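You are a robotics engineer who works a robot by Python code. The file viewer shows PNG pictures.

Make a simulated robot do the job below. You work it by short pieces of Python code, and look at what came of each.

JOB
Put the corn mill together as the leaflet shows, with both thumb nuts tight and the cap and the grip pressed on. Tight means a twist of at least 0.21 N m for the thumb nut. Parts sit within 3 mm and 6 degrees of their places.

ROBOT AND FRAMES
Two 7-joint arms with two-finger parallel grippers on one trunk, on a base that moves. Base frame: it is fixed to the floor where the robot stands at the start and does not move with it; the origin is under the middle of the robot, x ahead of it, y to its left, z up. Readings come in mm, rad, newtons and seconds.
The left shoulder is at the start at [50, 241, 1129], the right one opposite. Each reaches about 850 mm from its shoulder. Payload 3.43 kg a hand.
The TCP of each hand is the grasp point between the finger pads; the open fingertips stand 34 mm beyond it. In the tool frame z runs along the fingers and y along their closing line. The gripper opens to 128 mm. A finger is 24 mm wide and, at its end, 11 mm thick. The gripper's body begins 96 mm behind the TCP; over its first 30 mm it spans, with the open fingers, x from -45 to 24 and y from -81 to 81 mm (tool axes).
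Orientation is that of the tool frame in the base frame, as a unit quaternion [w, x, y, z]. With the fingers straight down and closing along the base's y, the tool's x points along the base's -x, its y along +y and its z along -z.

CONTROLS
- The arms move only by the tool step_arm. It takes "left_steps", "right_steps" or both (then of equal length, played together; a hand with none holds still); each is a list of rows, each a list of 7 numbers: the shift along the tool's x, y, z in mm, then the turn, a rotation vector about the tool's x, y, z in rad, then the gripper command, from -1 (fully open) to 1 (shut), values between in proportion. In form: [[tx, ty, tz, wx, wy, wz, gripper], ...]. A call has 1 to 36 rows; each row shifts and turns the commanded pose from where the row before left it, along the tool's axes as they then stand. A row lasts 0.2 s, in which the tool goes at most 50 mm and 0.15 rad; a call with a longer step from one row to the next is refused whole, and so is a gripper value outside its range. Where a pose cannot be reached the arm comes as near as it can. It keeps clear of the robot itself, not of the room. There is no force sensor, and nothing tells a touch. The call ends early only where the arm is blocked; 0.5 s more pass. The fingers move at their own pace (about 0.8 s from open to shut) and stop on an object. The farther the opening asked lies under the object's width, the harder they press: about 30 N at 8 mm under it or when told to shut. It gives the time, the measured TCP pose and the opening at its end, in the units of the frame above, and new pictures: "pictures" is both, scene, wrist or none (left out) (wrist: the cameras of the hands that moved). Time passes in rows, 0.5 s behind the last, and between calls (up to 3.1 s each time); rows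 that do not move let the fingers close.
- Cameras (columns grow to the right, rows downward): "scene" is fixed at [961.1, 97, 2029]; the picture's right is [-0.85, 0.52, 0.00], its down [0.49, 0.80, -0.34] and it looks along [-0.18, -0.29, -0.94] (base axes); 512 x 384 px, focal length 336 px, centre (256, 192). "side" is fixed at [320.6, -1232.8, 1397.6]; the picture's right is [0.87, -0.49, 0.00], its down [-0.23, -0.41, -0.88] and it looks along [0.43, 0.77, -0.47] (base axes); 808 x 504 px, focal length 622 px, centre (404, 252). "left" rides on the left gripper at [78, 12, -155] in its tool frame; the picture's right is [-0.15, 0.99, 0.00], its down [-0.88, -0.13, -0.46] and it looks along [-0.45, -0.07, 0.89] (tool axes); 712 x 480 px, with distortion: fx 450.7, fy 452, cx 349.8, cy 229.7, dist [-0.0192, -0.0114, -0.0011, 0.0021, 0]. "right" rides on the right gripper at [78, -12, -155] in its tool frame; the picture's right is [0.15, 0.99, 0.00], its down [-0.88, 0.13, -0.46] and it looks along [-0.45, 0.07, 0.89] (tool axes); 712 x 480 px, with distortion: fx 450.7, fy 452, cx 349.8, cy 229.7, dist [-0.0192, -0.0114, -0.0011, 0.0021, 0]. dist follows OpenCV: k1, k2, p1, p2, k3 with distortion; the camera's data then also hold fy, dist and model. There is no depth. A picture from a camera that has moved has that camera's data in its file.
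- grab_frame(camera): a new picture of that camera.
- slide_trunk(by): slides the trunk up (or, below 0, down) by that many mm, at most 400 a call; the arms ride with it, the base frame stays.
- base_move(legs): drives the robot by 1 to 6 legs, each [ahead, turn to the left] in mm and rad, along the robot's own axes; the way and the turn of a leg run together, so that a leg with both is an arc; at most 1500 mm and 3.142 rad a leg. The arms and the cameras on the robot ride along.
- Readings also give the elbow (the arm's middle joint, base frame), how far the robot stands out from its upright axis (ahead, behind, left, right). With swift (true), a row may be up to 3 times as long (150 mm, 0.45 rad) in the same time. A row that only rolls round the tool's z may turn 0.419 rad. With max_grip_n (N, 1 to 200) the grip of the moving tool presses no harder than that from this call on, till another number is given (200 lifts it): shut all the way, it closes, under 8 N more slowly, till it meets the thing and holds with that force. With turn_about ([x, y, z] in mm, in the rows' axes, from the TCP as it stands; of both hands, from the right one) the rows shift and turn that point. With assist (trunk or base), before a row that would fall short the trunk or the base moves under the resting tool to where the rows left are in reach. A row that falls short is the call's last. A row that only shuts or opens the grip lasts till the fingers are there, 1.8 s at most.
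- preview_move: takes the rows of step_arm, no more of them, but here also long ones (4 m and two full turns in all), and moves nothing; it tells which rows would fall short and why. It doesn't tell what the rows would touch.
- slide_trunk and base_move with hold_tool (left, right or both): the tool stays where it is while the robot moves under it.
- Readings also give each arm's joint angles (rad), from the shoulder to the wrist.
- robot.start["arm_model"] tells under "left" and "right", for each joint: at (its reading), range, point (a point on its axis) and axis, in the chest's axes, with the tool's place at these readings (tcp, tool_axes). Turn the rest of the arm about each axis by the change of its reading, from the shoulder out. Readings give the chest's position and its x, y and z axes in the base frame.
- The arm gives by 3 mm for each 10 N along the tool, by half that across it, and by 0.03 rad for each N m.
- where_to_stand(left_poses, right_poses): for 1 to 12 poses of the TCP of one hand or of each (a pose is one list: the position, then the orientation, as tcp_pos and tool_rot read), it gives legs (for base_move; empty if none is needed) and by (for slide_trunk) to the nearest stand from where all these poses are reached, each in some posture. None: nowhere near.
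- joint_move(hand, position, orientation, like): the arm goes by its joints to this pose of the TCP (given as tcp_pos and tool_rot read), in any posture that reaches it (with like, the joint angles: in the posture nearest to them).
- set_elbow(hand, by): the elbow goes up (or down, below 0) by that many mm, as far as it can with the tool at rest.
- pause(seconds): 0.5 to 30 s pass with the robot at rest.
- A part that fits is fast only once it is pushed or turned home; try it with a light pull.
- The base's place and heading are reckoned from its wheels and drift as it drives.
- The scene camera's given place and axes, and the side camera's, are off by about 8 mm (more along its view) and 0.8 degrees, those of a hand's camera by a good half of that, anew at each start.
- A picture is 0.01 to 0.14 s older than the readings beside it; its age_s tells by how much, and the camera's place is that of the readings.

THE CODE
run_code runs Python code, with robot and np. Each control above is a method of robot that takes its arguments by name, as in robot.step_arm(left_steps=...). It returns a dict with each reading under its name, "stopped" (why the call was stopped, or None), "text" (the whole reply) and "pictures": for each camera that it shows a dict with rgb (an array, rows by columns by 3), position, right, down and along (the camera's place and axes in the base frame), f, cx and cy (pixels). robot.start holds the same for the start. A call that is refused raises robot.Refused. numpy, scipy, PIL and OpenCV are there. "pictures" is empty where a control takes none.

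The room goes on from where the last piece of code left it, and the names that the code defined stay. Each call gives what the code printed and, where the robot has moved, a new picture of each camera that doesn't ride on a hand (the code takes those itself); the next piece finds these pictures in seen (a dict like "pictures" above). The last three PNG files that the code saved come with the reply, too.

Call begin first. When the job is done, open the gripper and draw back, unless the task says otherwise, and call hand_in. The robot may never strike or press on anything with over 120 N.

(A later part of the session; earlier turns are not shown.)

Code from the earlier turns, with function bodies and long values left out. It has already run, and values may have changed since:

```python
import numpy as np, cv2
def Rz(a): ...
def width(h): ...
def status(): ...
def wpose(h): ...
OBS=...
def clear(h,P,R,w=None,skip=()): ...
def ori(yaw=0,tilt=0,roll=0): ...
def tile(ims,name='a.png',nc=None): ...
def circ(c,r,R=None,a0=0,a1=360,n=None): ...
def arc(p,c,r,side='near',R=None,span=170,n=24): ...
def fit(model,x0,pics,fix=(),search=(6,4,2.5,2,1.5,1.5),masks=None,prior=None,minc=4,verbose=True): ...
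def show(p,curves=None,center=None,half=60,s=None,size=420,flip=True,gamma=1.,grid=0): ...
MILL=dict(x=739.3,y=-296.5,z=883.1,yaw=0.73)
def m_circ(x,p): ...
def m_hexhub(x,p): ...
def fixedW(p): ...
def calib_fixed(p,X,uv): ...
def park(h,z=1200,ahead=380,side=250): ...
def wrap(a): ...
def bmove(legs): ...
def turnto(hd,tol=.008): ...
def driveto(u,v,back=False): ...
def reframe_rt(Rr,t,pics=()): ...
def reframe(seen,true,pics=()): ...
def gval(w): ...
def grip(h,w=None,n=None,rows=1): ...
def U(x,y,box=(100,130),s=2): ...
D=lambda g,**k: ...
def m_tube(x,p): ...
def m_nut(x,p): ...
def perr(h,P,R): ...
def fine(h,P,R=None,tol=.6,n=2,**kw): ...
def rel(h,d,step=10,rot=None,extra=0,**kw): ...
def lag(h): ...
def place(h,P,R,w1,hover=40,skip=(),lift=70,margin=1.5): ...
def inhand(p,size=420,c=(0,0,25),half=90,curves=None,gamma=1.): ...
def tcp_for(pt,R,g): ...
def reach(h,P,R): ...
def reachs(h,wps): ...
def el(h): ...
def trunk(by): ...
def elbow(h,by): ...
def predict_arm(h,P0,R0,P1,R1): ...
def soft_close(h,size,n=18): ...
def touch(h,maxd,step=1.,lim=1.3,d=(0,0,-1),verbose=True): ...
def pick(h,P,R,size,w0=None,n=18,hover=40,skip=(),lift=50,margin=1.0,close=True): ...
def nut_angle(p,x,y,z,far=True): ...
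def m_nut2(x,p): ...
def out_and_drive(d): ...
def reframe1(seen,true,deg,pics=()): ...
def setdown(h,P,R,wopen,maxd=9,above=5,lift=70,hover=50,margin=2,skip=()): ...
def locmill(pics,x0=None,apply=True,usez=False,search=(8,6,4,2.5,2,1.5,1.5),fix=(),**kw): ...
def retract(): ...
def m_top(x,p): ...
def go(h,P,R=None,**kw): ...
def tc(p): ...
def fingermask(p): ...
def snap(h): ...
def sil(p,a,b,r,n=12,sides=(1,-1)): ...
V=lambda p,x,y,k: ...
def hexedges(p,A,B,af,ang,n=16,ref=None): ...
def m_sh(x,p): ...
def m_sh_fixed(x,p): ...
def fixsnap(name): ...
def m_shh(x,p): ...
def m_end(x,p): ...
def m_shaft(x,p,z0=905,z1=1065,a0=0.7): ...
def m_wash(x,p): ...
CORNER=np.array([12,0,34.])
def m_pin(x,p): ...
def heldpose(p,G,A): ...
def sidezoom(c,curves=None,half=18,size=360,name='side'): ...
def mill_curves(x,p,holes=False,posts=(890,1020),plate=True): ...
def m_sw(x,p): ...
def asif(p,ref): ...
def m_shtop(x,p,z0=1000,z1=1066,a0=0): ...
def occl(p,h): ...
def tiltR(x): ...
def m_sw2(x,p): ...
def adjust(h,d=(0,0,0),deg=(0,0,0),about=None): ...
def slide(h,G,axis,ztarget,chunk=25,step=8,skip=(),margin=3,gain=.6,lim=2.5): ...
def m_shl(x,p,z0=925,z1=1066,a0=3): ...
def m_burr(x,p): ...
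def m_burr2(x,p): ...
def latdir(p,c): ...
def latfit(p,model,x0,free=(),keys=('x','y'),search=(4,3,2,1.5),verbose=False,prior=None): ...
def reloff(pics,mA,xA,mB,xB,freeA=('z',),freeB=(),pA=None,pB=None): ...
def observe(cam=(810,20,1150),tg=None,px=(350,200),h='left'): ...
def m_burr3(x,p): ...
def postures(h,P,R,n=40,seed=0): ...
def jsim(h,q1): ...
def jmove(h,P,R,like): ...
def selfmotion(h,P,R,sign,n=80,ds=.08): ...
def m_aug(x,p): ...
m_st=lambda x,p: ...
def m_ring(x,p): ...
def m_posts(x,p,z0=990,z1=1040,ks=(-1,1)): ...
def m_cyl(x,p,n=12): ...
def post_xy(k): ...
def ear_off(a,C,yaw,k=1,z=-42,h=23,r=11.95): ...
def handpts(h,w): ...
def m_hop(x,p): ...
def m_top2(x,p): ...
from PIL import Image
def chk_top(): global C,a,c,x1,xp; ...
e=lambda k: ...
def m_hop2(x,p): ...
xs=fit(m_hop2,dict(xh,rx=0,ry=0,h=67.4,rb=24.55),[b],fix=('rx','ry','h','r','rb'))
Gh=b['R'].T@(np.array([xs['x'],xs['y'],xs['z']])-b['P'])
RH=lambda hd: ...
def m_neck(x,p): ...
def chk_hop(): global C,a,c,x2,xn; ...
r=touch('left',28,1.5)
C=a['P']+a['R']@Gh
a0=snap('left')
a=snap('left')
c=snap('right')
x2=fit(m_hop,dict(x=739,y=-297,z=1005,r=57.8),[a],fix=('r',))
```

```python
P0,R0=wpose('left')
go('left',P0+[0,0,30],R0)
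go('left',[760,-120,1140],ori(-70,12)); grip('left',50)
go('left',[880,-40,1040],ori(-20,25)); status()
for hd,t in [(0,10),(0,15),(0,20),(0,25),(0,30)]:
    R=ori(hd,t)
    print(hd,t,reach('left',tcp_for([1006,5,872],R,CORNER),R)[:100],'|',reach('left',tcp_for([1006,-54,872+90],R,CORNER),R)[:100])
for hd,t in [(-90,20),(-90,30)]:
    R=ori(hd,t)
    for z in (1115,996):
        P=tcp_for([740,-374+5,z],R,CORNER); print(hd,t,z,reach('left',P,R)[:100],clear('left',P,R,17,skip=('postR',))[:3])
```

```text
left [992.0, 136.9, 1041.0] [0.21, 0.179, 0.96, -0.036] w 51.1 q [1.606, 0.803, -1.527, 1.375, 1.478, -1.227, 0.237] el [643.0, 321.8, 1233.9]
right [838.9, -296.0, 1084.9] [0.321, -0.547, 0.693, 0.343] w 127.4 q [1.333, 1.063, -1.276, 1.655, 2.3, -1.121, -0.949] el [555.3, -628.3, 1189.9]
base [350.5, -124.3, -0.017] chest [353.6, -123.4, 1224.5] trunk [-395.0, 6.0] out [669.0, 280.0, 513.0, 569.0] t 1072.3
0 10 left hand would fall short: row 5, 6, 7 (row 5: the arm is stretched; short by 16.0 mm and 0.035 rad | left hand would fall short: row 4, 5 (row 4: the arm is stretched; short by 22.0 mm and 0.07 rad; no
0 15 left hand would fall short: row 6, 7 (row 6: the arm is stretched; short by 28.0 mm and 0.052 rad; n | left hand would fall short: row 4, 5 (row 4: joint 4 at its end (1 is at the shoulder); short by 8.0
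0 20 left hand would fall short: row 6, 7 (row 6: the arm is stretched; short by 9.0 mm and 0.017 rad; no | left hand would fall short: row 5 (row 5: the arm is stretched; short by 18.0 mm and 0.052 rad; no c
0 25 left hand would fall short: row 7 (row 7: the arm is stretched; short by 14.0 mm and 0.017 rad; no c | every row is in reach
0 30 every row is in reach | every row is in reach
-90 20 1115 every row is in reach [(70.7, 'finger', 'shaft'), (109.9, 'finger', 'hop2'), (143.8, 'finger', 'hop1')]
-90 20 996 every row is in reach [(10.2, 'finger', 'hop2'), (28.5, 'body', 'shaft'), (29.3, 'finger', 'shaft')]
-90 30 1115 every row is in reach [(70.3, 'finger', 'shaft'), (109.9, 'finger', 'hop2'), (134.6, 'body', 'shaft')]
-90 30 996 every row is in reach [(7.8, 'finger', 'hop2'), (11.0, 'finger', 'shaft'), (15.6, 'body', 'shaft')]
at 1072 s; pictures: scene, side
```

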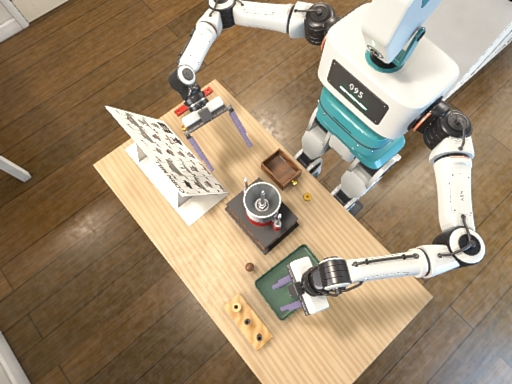

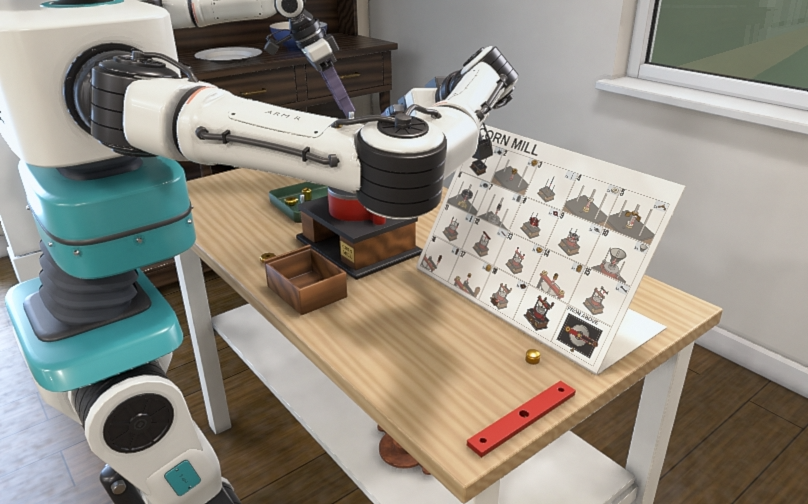

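```python
SP=[]
go('left',[965,45,950],ori(-15,32)); SP.append(snap('left'))
go('left',[965,-50,950],ori(5,32)); SP.append(snap('left'))
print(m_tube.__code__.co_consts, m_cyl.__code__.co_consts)
def m_sp(x,p):
    Q=tiltR(x); c=np.array([x['x'],x['y'],x['z']]); u=Q[:,2]
    return [circ(c,x['ri'],Q,n=20),arc(p,c,x['r'],'far',Q,span=150,n=12)]+sil(p,c-u*3,c-u*72,x['r'],20)
XS=[]
for y in (5.2,-54.5):
    XS.append(fit(m_sp,dict(x=1011,y=y,z=892.5,r=8.5,ri=4.7,rx=0,ry=0),SP))
tile([show(p,m_sp(x,p),center=[x['x'],x['y'],860],half=75,size=500) for p in SP for x in XS],nc=4)
```

```text
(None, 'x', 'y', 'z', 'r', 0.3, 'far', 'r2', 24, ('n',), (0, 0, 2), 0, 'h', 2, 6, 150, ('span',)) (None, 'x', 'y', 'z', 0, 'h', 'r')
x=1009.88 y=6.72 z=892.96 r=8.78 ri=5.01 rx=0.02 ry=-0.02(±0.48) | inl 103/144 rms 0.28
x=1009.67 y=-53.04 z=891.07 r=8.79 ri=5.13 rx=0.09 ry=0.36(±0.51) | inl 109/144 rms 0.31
at 1077 s; pictures: scene, side, a.png
```

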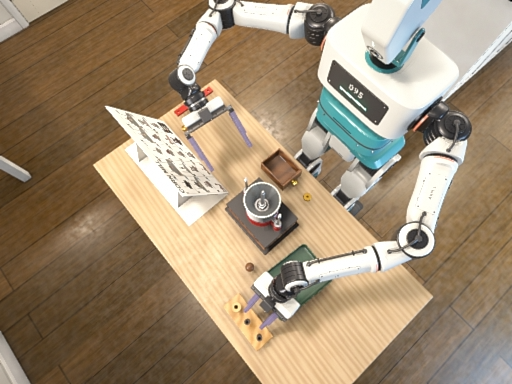

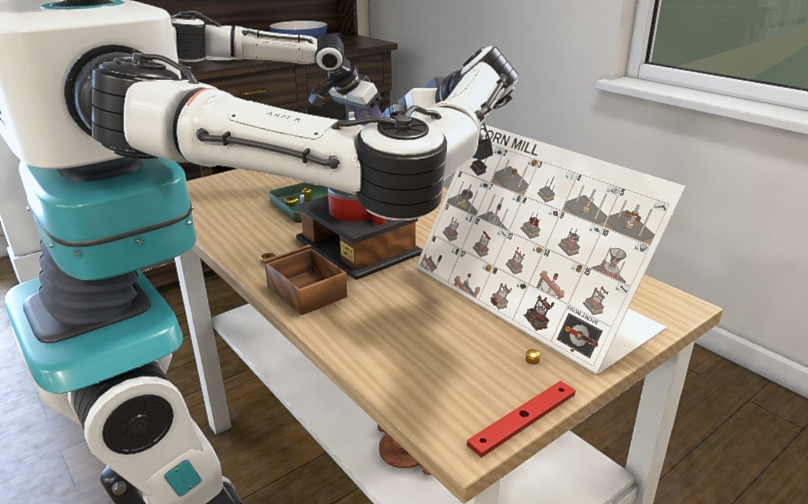

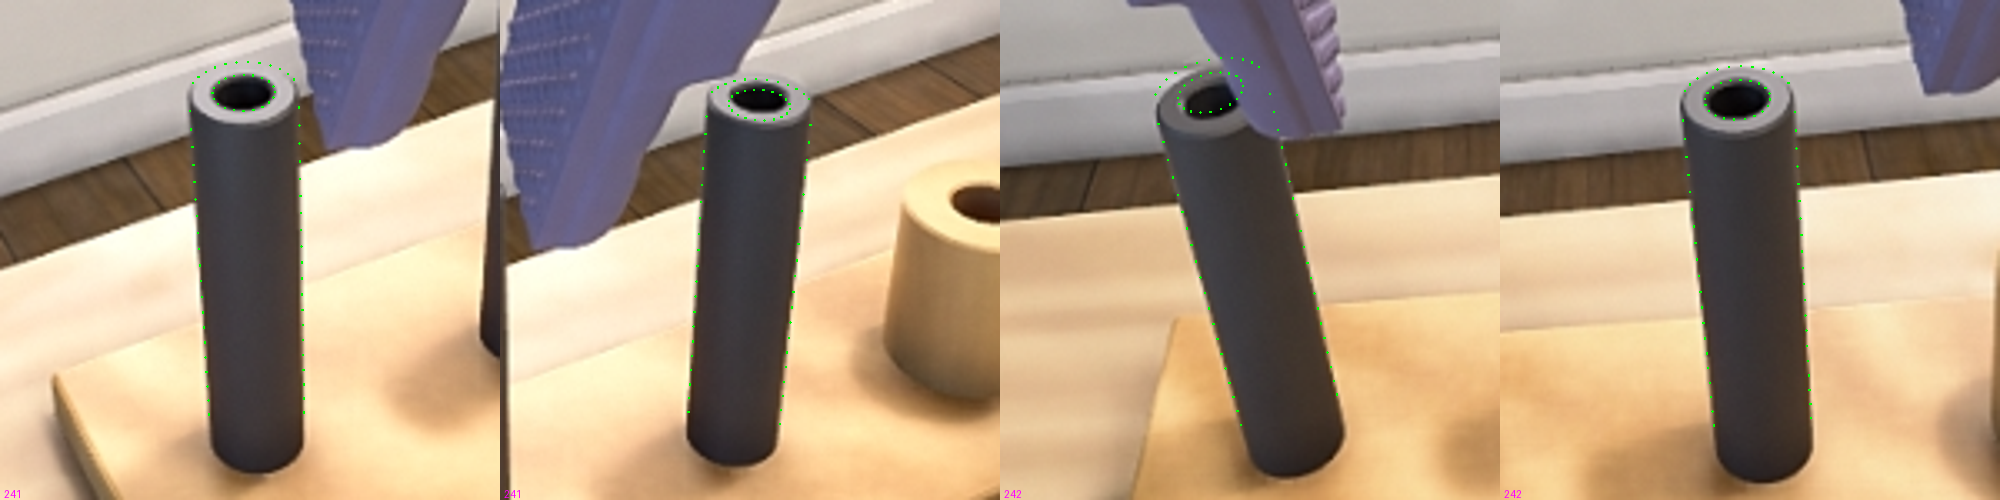

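```python
def m_sp2(x,p):
    Q=tiltR(x); c=np.array([x['x'],x['y'],x['z']]); u=Q[:,2]
    return [circ(c,x['ri'],Q,n=20)]+sil(p,c-u*26,c-u*72,x['r'],20)+[arc(p,c-u*(x['h']-.4),x['r']-.1,'near',Q,span=130,n=12)]
def intool(p,x): return p['R'].T@(np.array([x['x'],x['y'],x['z']])-p['P'])
OBS.pop('sp1')
Rs=ori(0,30); Ps=tcp_for([1009.8-3,-53.3,872],Rs,CORNER)
grip('left',38)
go('left',Ps+[-12,0,35],Rs,margin=5); fine('left',Ps+[-12,0,35],Rs,n=1)
a0=snap('left')
xa=fit(m_sp2,dict(x=1009.8,y=-53.3,z=892,r=8.75,ri=5,rx=0,ry=0,h=80),[a0,SP[1]],fix=('rx','ry'))
go('left',Ps,Rs,margin=5,step=10); fine('left',Ps,Rs,n=1,margin=5)
a=snap('left')
xb=fit(m_sp2,xa,[a],fix=('rx','ry','h','r','ri')); print(intool(a,xb))
tile([show(a0,m_sp2(xa,a0),center=[1010,-53,860],half=100,size=700),show(a,m_sp2(xb,a),center=[1010,-53,860],half=100,size=700)])
```

```text
x=1010.49(±1.41) y=-53.22 z=891.01(±1.17) r=8.88 ri=5.13 rx=0.00 ry=0.00 h=80.15(±0.71) | inl 143/144 rms 0.47
x=1010.25(±0.47) y=-53.13 z=890.91(±0.41) r=8.88 ri=5.13 rx=0.00 ry=0.00 h=80.15 | inl 72/72 rms 0.22
[-0.49  0.31 19.76]
at 1084 s; pictures: scene, side, a.png
```

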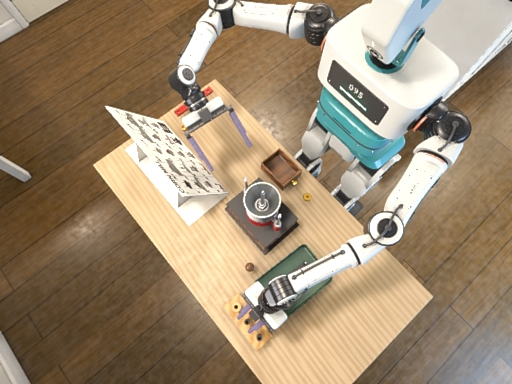

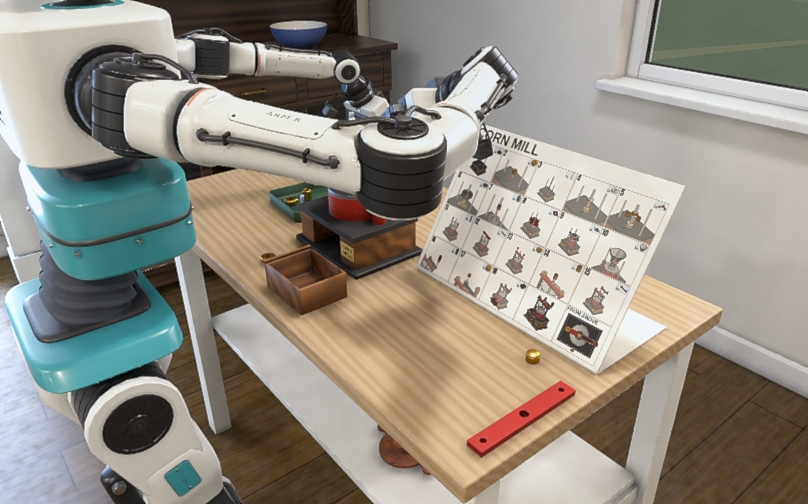

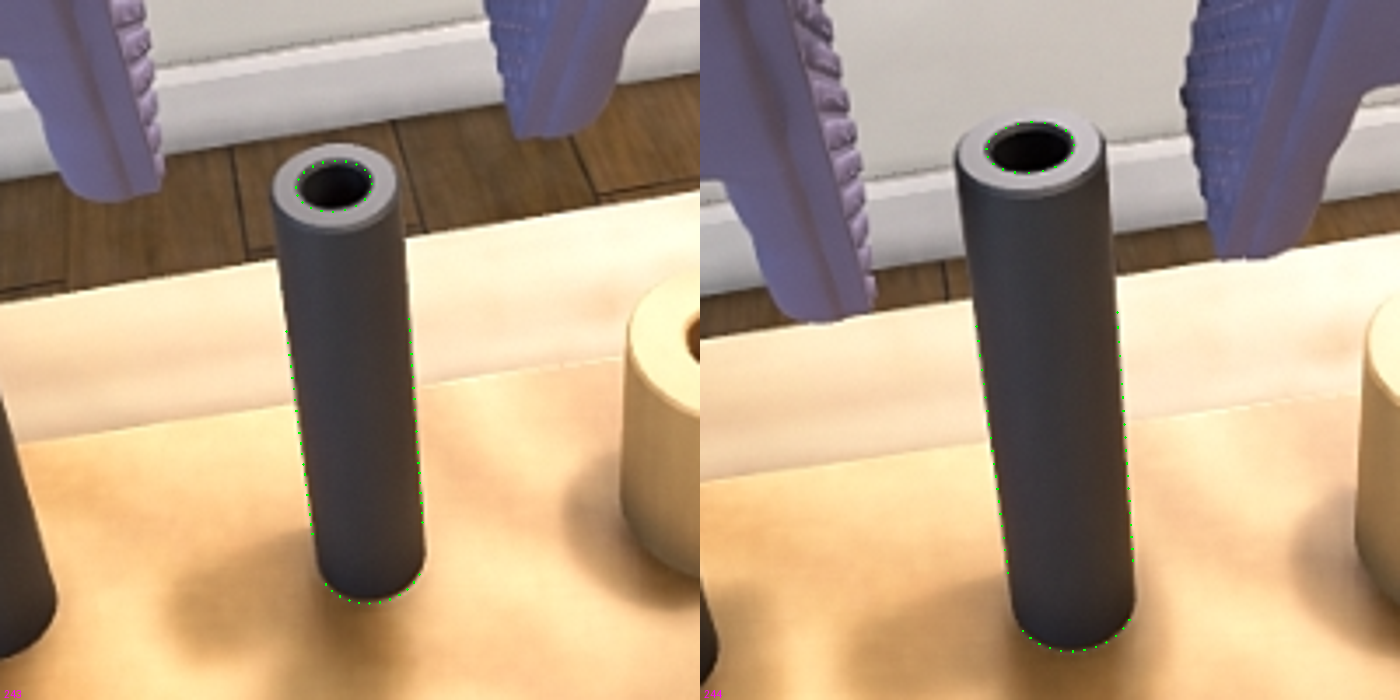

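```python
soft_close('left',18,20); print(width('left'))
b=snap('left'); xs=fit(m_sp2,xb,[b],fix=('rx','ry','h','r','ri')); print(intool(b,xs))
Gs=intool(b,xs); Rg=b['R']
r=touch('left',20,4,lim=2.0,d=(0,0,1))
a=snap('left'); C=a['P']+a['R']@Gs
x2=fit(m_sp2,dict(xs,x=C[0],y=C[1],z=C[2]),[a],fix=('rx','ry','h','r','ri')); print(intool(a,x2))
tile([show(b,m_sp2(xs,b),center=[1010,-53,860],half=100,size=700),show(a,m_sp2(x2,a),center=[1010,-53,860],half=100,size=700)])
```

```text
17.6
x=1010.14(±0.46) y=-53.43 z=890.98(±0.41) r=8.88 ri=5.13 rx=0.00 ry=0.00 h=80.15 | inl 72/72 rms 0.22
[-0.42  0.09 19.61]
touch [(4.0, 0.3), (8.0, -1.0), (12.0, -0.4), (16.0, -0.3), (20.0, -0.9)] free pos [999.7  -53.46 928.54]
x=1010.26(±0.47) y=-53.23 z=911.63(±0.42) r=8.88 ri=5.13 rx=0.00 ry=0.00 h=80.15 | inl 69/72 rms 0.28
[-0.54  0.11 19.91]
at 1091 s; pictures: scene, side, a.png
```

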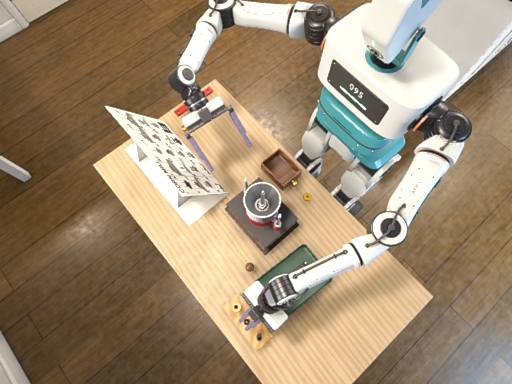

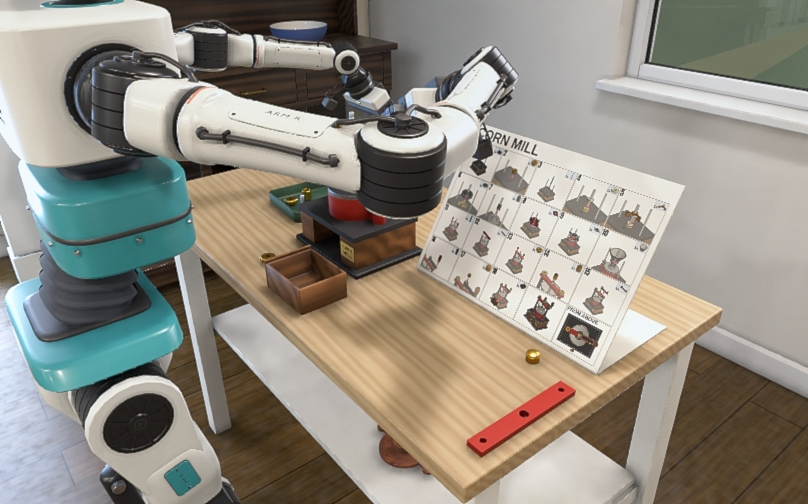

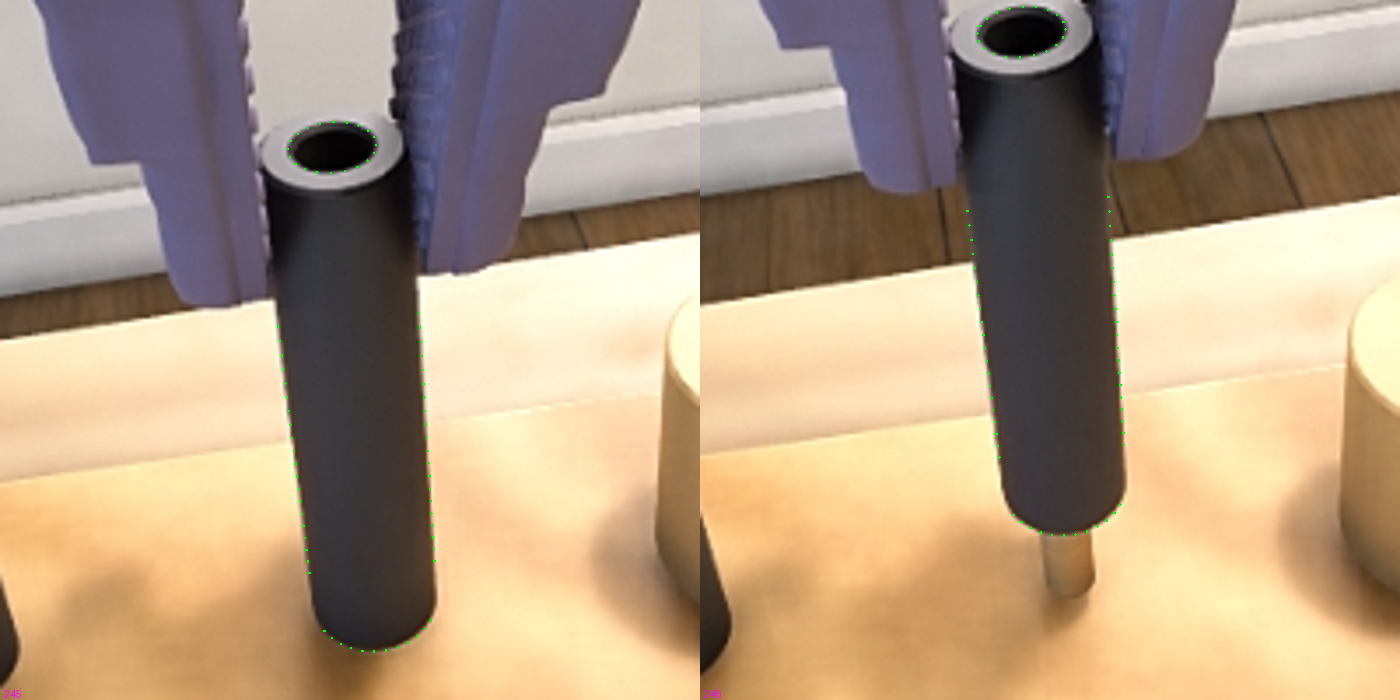

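```python
r=touch('left',56,7,lim=2.0,d=(0,0,1))
a=snap('left'); C=a['P']+a['R']@Gs
x2=fit(m_sp2,dict(xs,x=C[0],y=C[1],z=C[2]),[a],fix=('rx','ry','h','r','ri')); print(intool(a,x2))
tile([show(a,m_sp2(x2,a),center=C-[0,0,70],half=120,size=700)])
```

```text
touch [(7.0, 0.4), (14.0, -0.0), (21.0, -0.1), (28.0, 0.6), (35.0, 1.7), (42.0, -0.7), (49.0, 1.5), (56.0, 0.1)] free pos [1000.33  -54.41  984.48]
x=1010.75(±0.52) y=-54.25 z=967.37(±0.44) r=8.88 ri=5.13 rx=0.00 ry=0.00 h=80.15 | inl 65/72 rms 0.34
[-0.55 -0.02 19.93]
at 1097 s; pictures: scene, side, a.png
```

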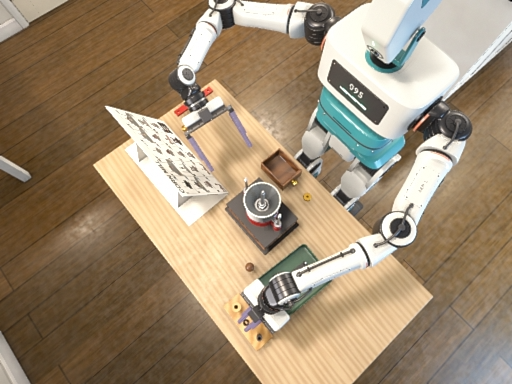

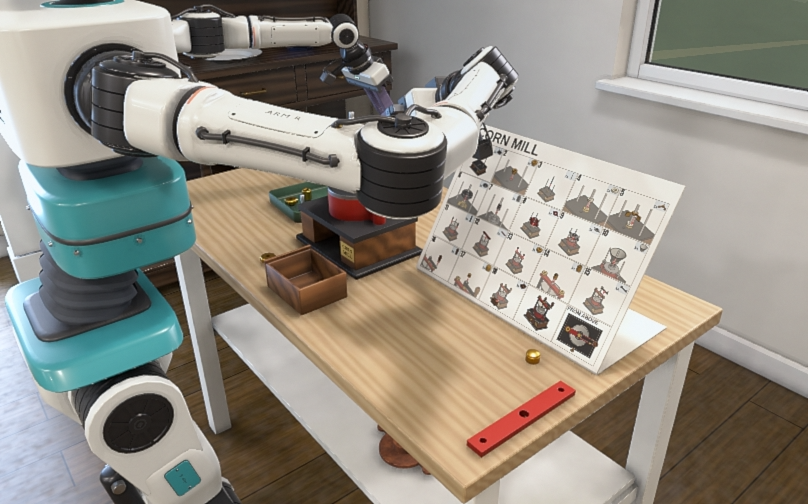

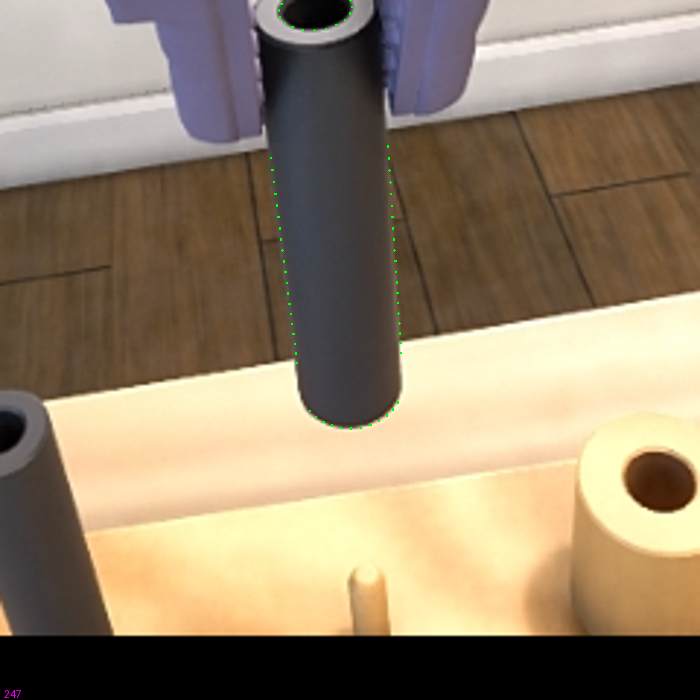

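```python
RS=lambda hd: Rz(np.radians(hd))@Rg
for hd in (-90,-80,-70,-60,-45):
    R=RS(hd); P=tcp_for([740.3,-374.4,1016.5],R,Gs)
    print(hd,[[(x[0],x[1],x[2]) for x in clear('left',P,R,w,skip=('postR',))[:2]] for w in (18,30)])
OBS['peg1']=('cyl',1010,-53.3,801,850,4)
P0,R0=wpose('left')
go('left',P0+[-60,-10,60],R0)
go('left',tcp_for([850,-160,1150],RS(-40),Gs),RS(-40))
status()
```

```text
-90 [[(10.2, 'finger', 'hop2'), (13.2, 'finger', 'shaft')], [(11.1, 'finger', 'hop2'), (16.1, 'finger', 'shaft')]]
-80 [[(8.8, 'finger', 'hop2'), (10.9, 'finger', 'shaft')], [(8.8, 'finger', 'hop2'), (11.0, 'finger', 'shaft')]]
-70 [[(6.1, 'finger', 'hop2'), (8.3, 'finger', 'shaft')], [(6.0, 'finger', 'hop2'), (8.2, 'finger', 'shaft')]]
-60 [[(3.6, 'finger', 'hop2'), (6.3, 'finger', 'shaft')], [(2.3, 'finger', 'hop2'), (3.5, 'finger', 'shaft')]]
-45 [[(-0.2, 'finger', 'hop2'), (17.7, 'finger', 'shaft')], [(-1.7, 'finger', 'hop2'), (11.7, 'finger', 'shaft')]]
left [954.7, 24.6, 1167.2] [0.245, 0.34, 0.904, -0.09] w 17.6 q [1.765, 0.702, -1.395, 1.471, 1.637, -1.356, 0.099] el [655.9, 296.0, 1276.8]
right [839.1, -295.9, 1084.9] [0.321, -0.547, 0.693, 0.343] w 127.4 q [1.33, 1.063, -1.276, 1.655, 2.3, -1.119, -0.953] el [557.6, -631.4, 1191.7]
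base [350.5, -124.3, -0.017] chest [354.1, -123.5, 1225.4] trunk [-395.0, 6.0] out [632.0, 280.0, 494.0, 569.0] t 1100.0
at 1100 s; pictures: scene, side
```

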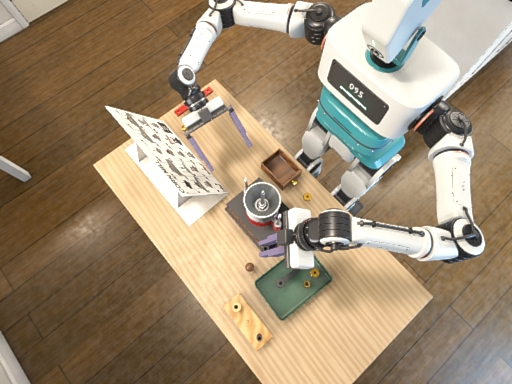

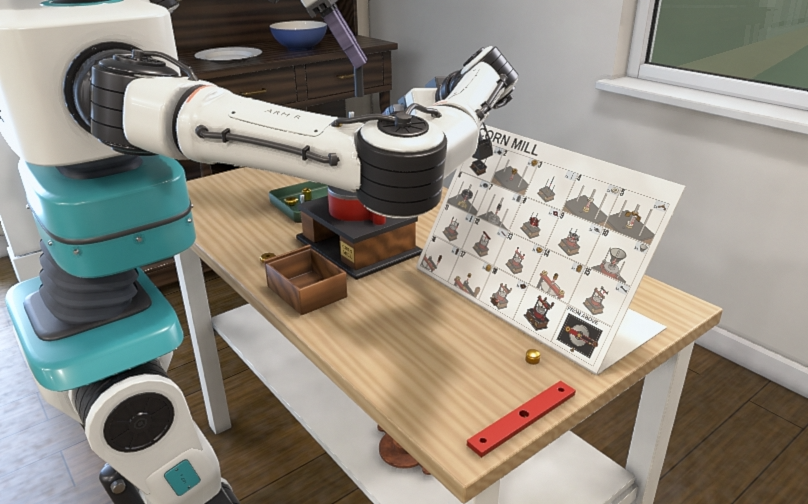

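```python
try:
    c=observe(cam=(650,-680,1105),tg=np.array([740,-374,1040.]),px=(350,170),h='right')
except RuntimeError as e: print(e)
print(wpose('right')[0]); status()
Rs=RS(-90)
go('left',tcp_for([780,-290,1190],RS(-70),Gs),RS(-70))
go('left',tcp_for([740.3,-374.4,1185],Rs,Gs),Rs)
go('left',tcp_for([740.3,-374.4,1140],Rs,Gs),Rs,step=15); fine('left',tcp_for([740.3,-374.4,1140],Rs,Gs),Rs,n=1)
a=snap('left'); c=snap('right'); status()
C=a['P']+a['R']@Gs
x2=fit(m_sp2,dict(xs,x=C[0],y=C[1],z=C[2]),[a],fix=('rx','ry','h','r','ri')); print(intool(a,x2))
tile([show(a,m_sp2(x2,a),center=C-[0,0,80],half=100,size=700),show(c,m_sp2(x2,c),center=C-[0,0,80],half=120,size=700)])
```

```text
[ 700.81 -520.14 1087.53]
left [954.4, 24.7, 1167.2] [0.245, 0.339, 0.904, -0.09] w 17.6 q [1.765, 0.703, -1.395, 1.473, 1.637, -1.356, 0.103] el [655.4, 298.5, 1277.3]
right [804.3, -339.8, 1087.5] [0.376, -0.462, 0.738, 0.317] w 127.4 q [1.234, 1.363, -1.243, 1.92, 2.332, -0.895, -0.887] el [476.0, -664.9, 1200.9]
base [350.5, -124.2, -0.017] chest [354.2, -123.5, 1225.5] trunk [-395.0, 6.0] out [631.0, 280.0, 494.0, 604.0] t 1100.9
left [846.0, -186.6, 1158.0] [0.183, 0.69, 0.676, -0.184] w 17.6 q [1.7, 0.291, -1.312, 1.379, 1.862, -1.408, -0.44] el [708.7, 183.5, 1266.6]
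right [804.3, -339.7, 1087.5] [0.374, -0.463, 0.738, 0.318] w 127.4 q [1.239, 1.36, -1.241, 1.916, 2.332, -0.904, -0.885] el [475.7, -669.8, 1204.7]
base [350.5, -124.3, -0.017] chest [353.2, -122.3, 1223.8] trunk [-395.0, 6.0] out [559.0, 280.0, 380.0, 604.0] t 1105.5
x=738.61 y=-375.09(±0.49) z=1140.63(±0.45) r=8.88 ri=5.13 rx=0.00 ry=0.00 h=80.15 | inl 69/72 rms 0.25
[-0.25  0.21 19.43]
at 1106 s; pictures: scene, side, a.png
```

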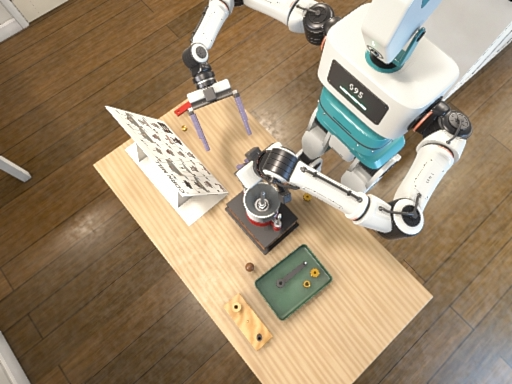

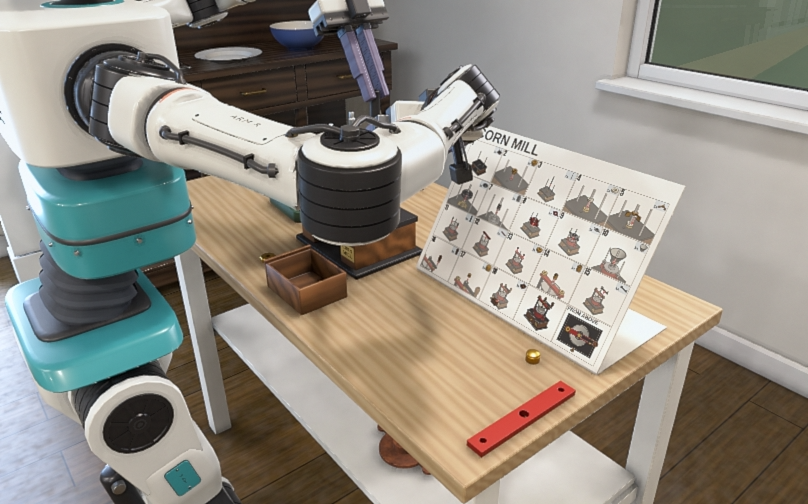

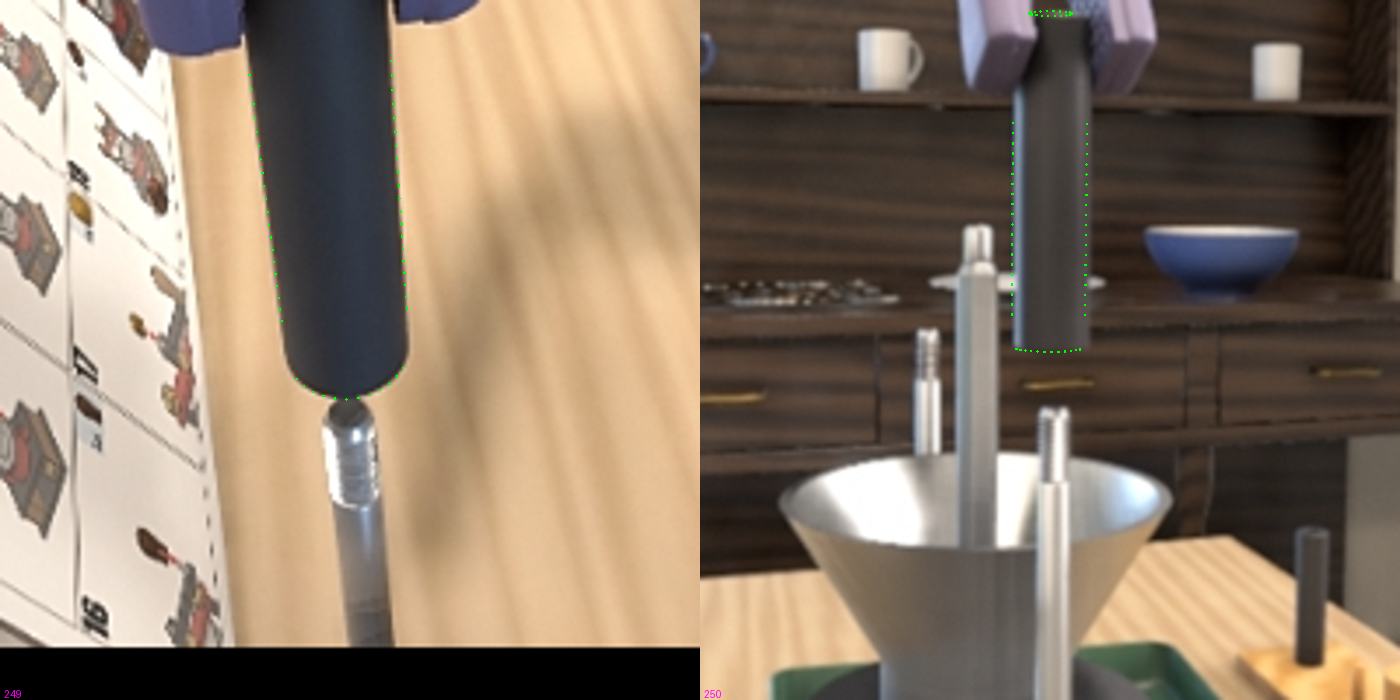

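```python
def m_ptop(x,p):
    c=np.array([x['x'],x['y'],x['z']]); I=np.eye(3)
    return sil(p,c-[0,0,36],c-[0,0,21],3.95,12)+sil(p,c-[0,0,16],c-[0,0,3],3.8,10)+[arc(p,c,2.7,'far',I,span=100,n=8),arc(p,c-[0,0,x['t']],3.9,'near',I,span=100,n=8)]
def m_spb(x,p):
    c=np.array([x['x'],x['y'],x['z']]); I=np.eye(3)
    return sil(p,c+[0,0,3],c+[0,0,40],8.88,20)+[arc(p,c+[0,0,.4],8.78,'near',I,span=130,n=14)]
xp=fit(m_ptop,dict(x=739.5,y=-374.4,z=1044,t=18.5),[a,c])
xq=fit(m_spb,dict(x=x2['x'],y=x2['y'],z=x2['z']-80.15),[a,c])
tile([show(p,m_ptop(xp,p)+m_spb(xq,p),center=[740,-374,1045],half=h_,size=700) for p,h_ in((a,50),(c,50))])
```

```text
x=739.57 y=-375.84 z=1045.26 t=17.06 | inl 98/120 rms 0.51
x=738.65 y=-375.99 z=1059.46(±0.44) | inl 82/108 rms 0.43
at 1106 s; pictures: a.png
```

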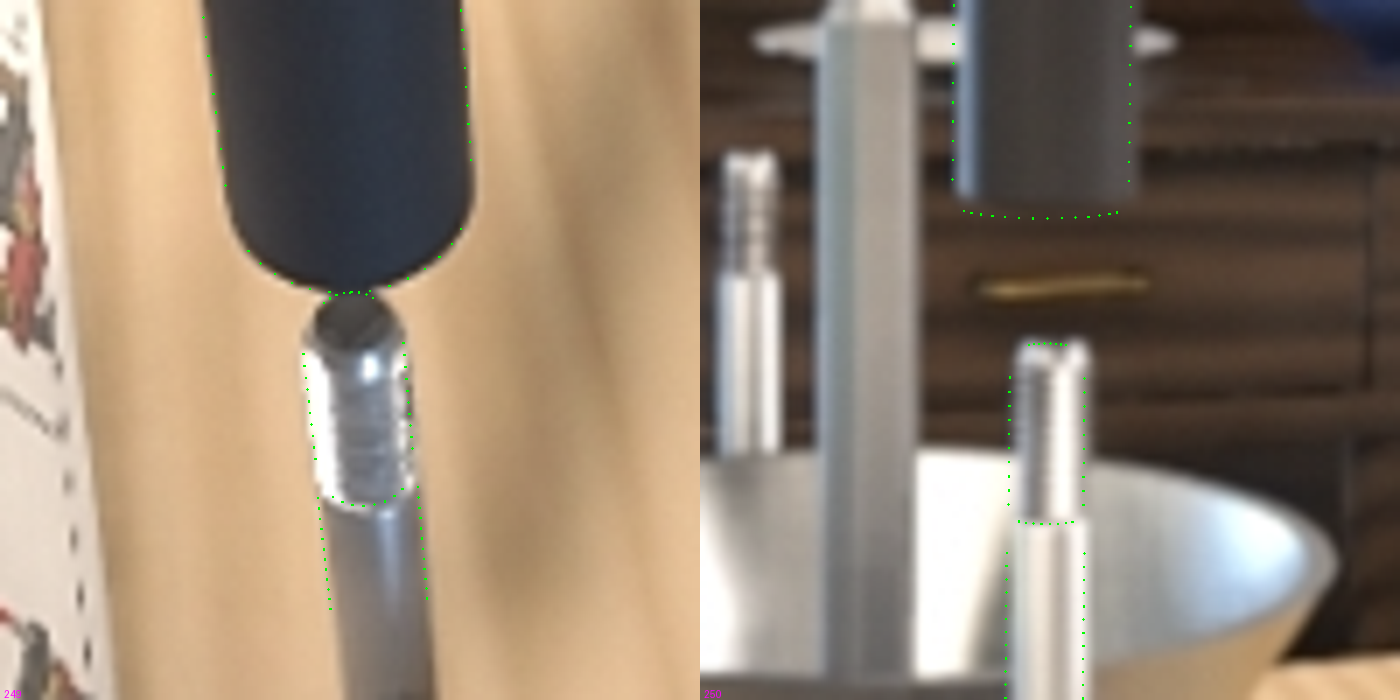

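```python
rel('left',[0.7,-0.4,-11],5)
a=snap('left'); c=snap('right')
im=[show(p,None,center=[740,-374,1045],half=50,size=500) for p in (a,c)]
r=touch('left',16,1.5); print(r, wpose('left')[0]+wpose('left')[1]@Gs)
a=snap('left'); c=snap('right'); C=a['P']+a['R']@Gs
x2=fit(m_sp2,dict(xs,x=C[0],y=C[1],z=C[2]),[a],fix=('rx','ry','h','r','ri')); print(intool(a,x2))
tile(im+[show(p,m_sp2(x2,p),center=[740,-374,1045],half=50,size=500) for p in (a,c)],nc=4)
```

```text
touch [(1.5, 1.4)] HIT pos [ 740.31 -364.83 1144.86]
True [ 740.5  -374.98 1128.07]
x=740.47 y=-374.60(±0.48) z=1128.27(±0.45) r=8.88 ri=5.13 rx=0.00 ry=0.00 h=80.15 | inl 68/72 rms 0.24
[-0.16  0.2  19.25]
at 1107 s; pictures: scene, side, a.png
```

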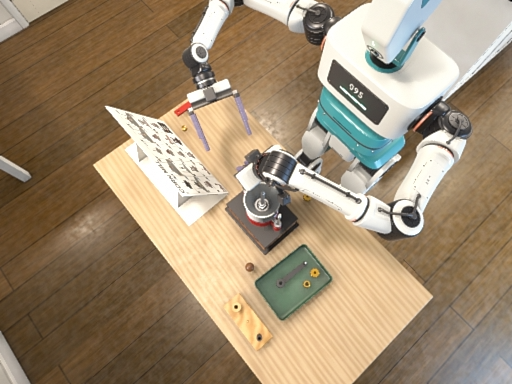

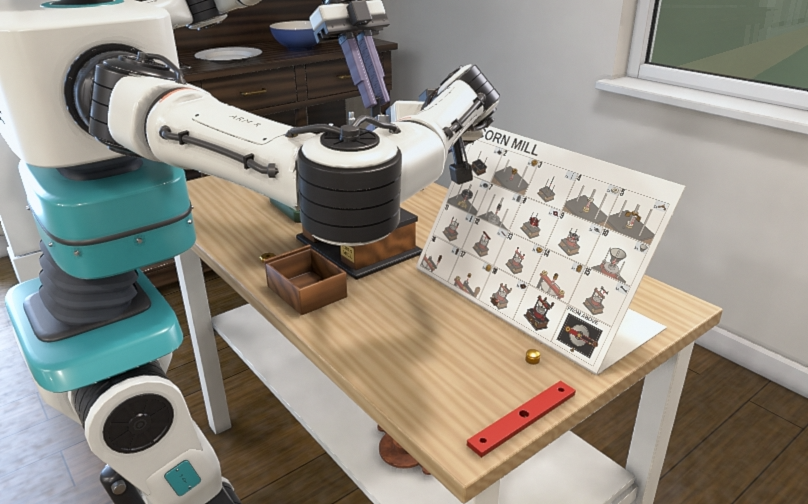

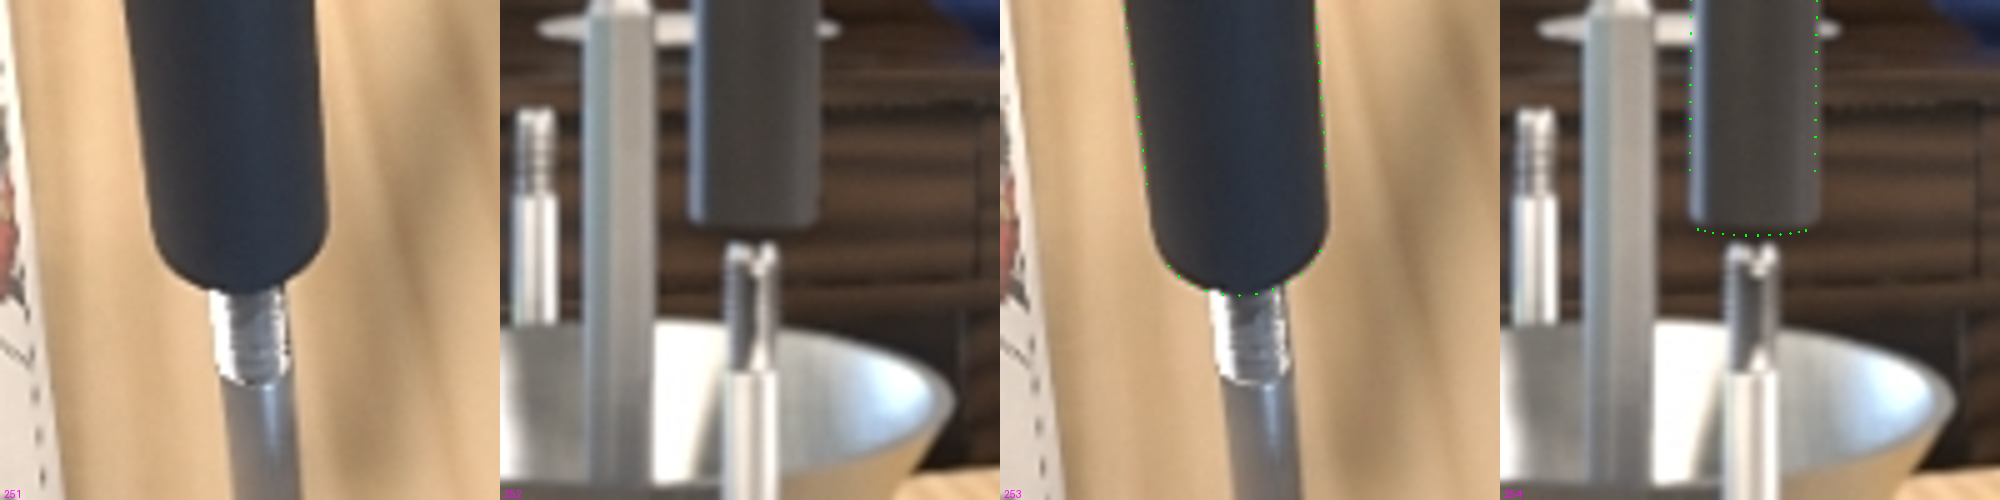

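```python
rel('left',[-0.5,0,0],5)
r=touch('left',16,1.5,lim=2.0); print(r, wpose('left')[0]+wpose('left')[1]@Gs)
a=snap('left'); c=snap('right'); C=a['P']+a['R']@Gs
x2=fit(m_sp2,dict(xs,x=C[0],y=C[1],z=C[2]),[a],fix=('rx','ry','h','r','ri')); print(intool(a,x2))
tile([show(p,m_sp2(x2,p),center=[740,-374,1045],half=90,size=600) for p in (a,c)],nc=2)
```

```text
touch [(1.5, -0.9), (3.0, -0.3), (4.5, 0.1), (6.0, -0.6), (7.5, 0.5), (9.0, -0.0), (10.5, -0.1), (12.0, 0.0), (13.5, 0.3), (15.0, 0.1), (16.0, 1.0)] free pos [ 739.76 -364.85 1129.31]
False [ 739.93 -375.01 1112.52]
x=740.01 y=-374.41(±0.48) z=1112.62(±0.45) r=8.88 ri=5.13 rx=0.00 ry=0.00 h=80.15 | inl 67/72 rms 0.21
[-0.17  0.13 19.2 ]
at 1113 s; pictures: scene, side, a.png
```

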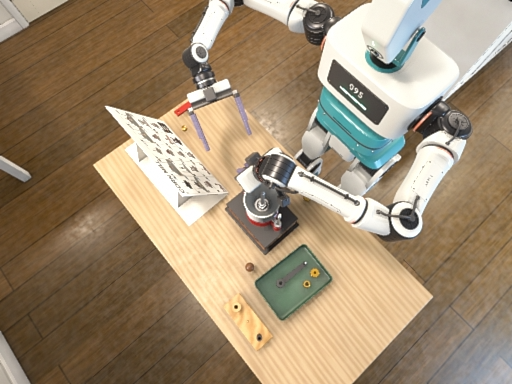

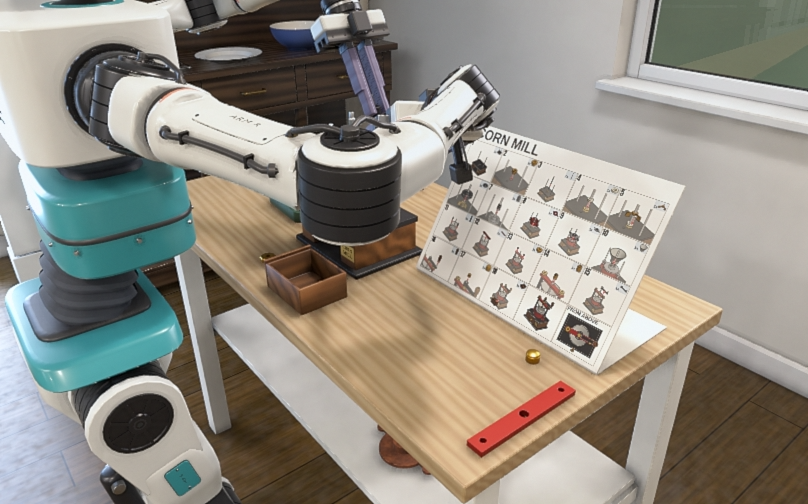

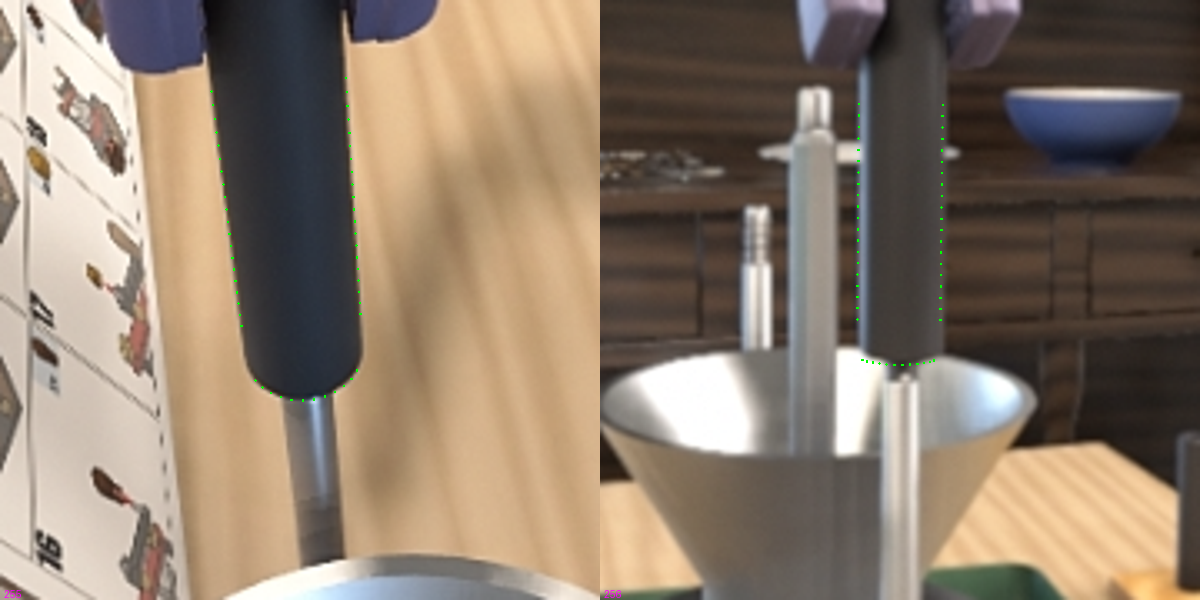

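```python
r=slide('left',Gs,(739.8,-375.0),1024,skip=('postR',),chunk=20,step=7); print(r)
a=snap('left'); c=snap('right'); C=a['P']+a['R']@Gs
tile([show(a,None,center=C,half=200,size=700),show(c,None,center=C,half=150,size=700)],nc=2)
```

```text
clear (14.4, 'finger', 'hop2', np.float64(1.0))
[[0.1, -1.0, -0.9], [-1.2, -0.4, -0.5], [-0.1, -0.2, -1.4], [1.1, -0.1, -0.6], [0.9, -0.0, -1.2]]
[ 740.68 -375.01 1022.77]
at 1118 s; pictures: scene, side, a.png
```

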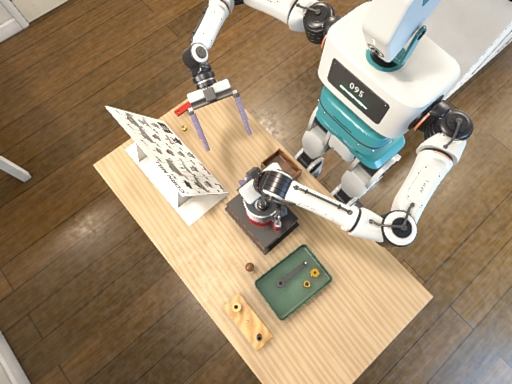

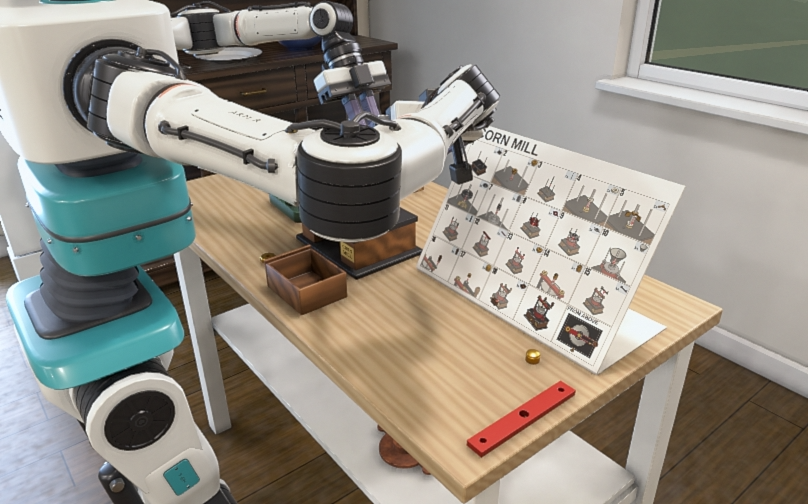

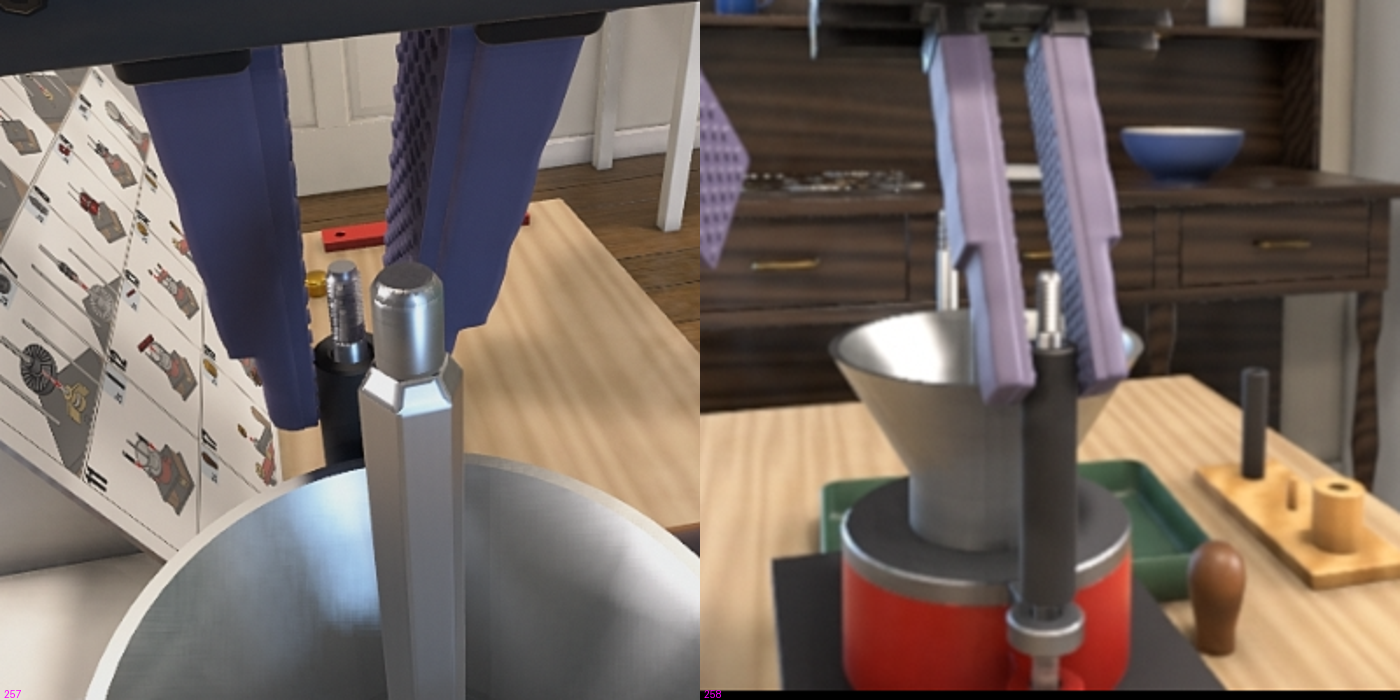

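```python
r=touch('left',9,1.2,lim=1.7); print(r, wpose('left')[0]+wpose('left')[1]@Gs)
c1=snap('right')
if r: rel('left',[0,0,1.8],2)
grip('left',None,6); grip('left',30)
rel('left',[0,0,30],10); rel('left',[0,0,70],20)
c=snap('right')
tile([show(c1,None,center=[740,-374,975],half=100,size=700),show(c,None,center=[740,-374,975],half=100,size=700)],nc=2)
OBS['spR']=('cyl',740.3,-374.4,930,1018,9.3)
```

```text
touch [(1.2, 0.9), (2.4, -0.1), (3.6, 0.0), (4.8, 0.8), (6.0, 0.1), (7.2, 1.8)] HIT pos [ 740.88 -364.64 1034.07]
True [ 741.19 -374.89 1017.35]
at 1125 s; pictures: scene, side, a.png
```

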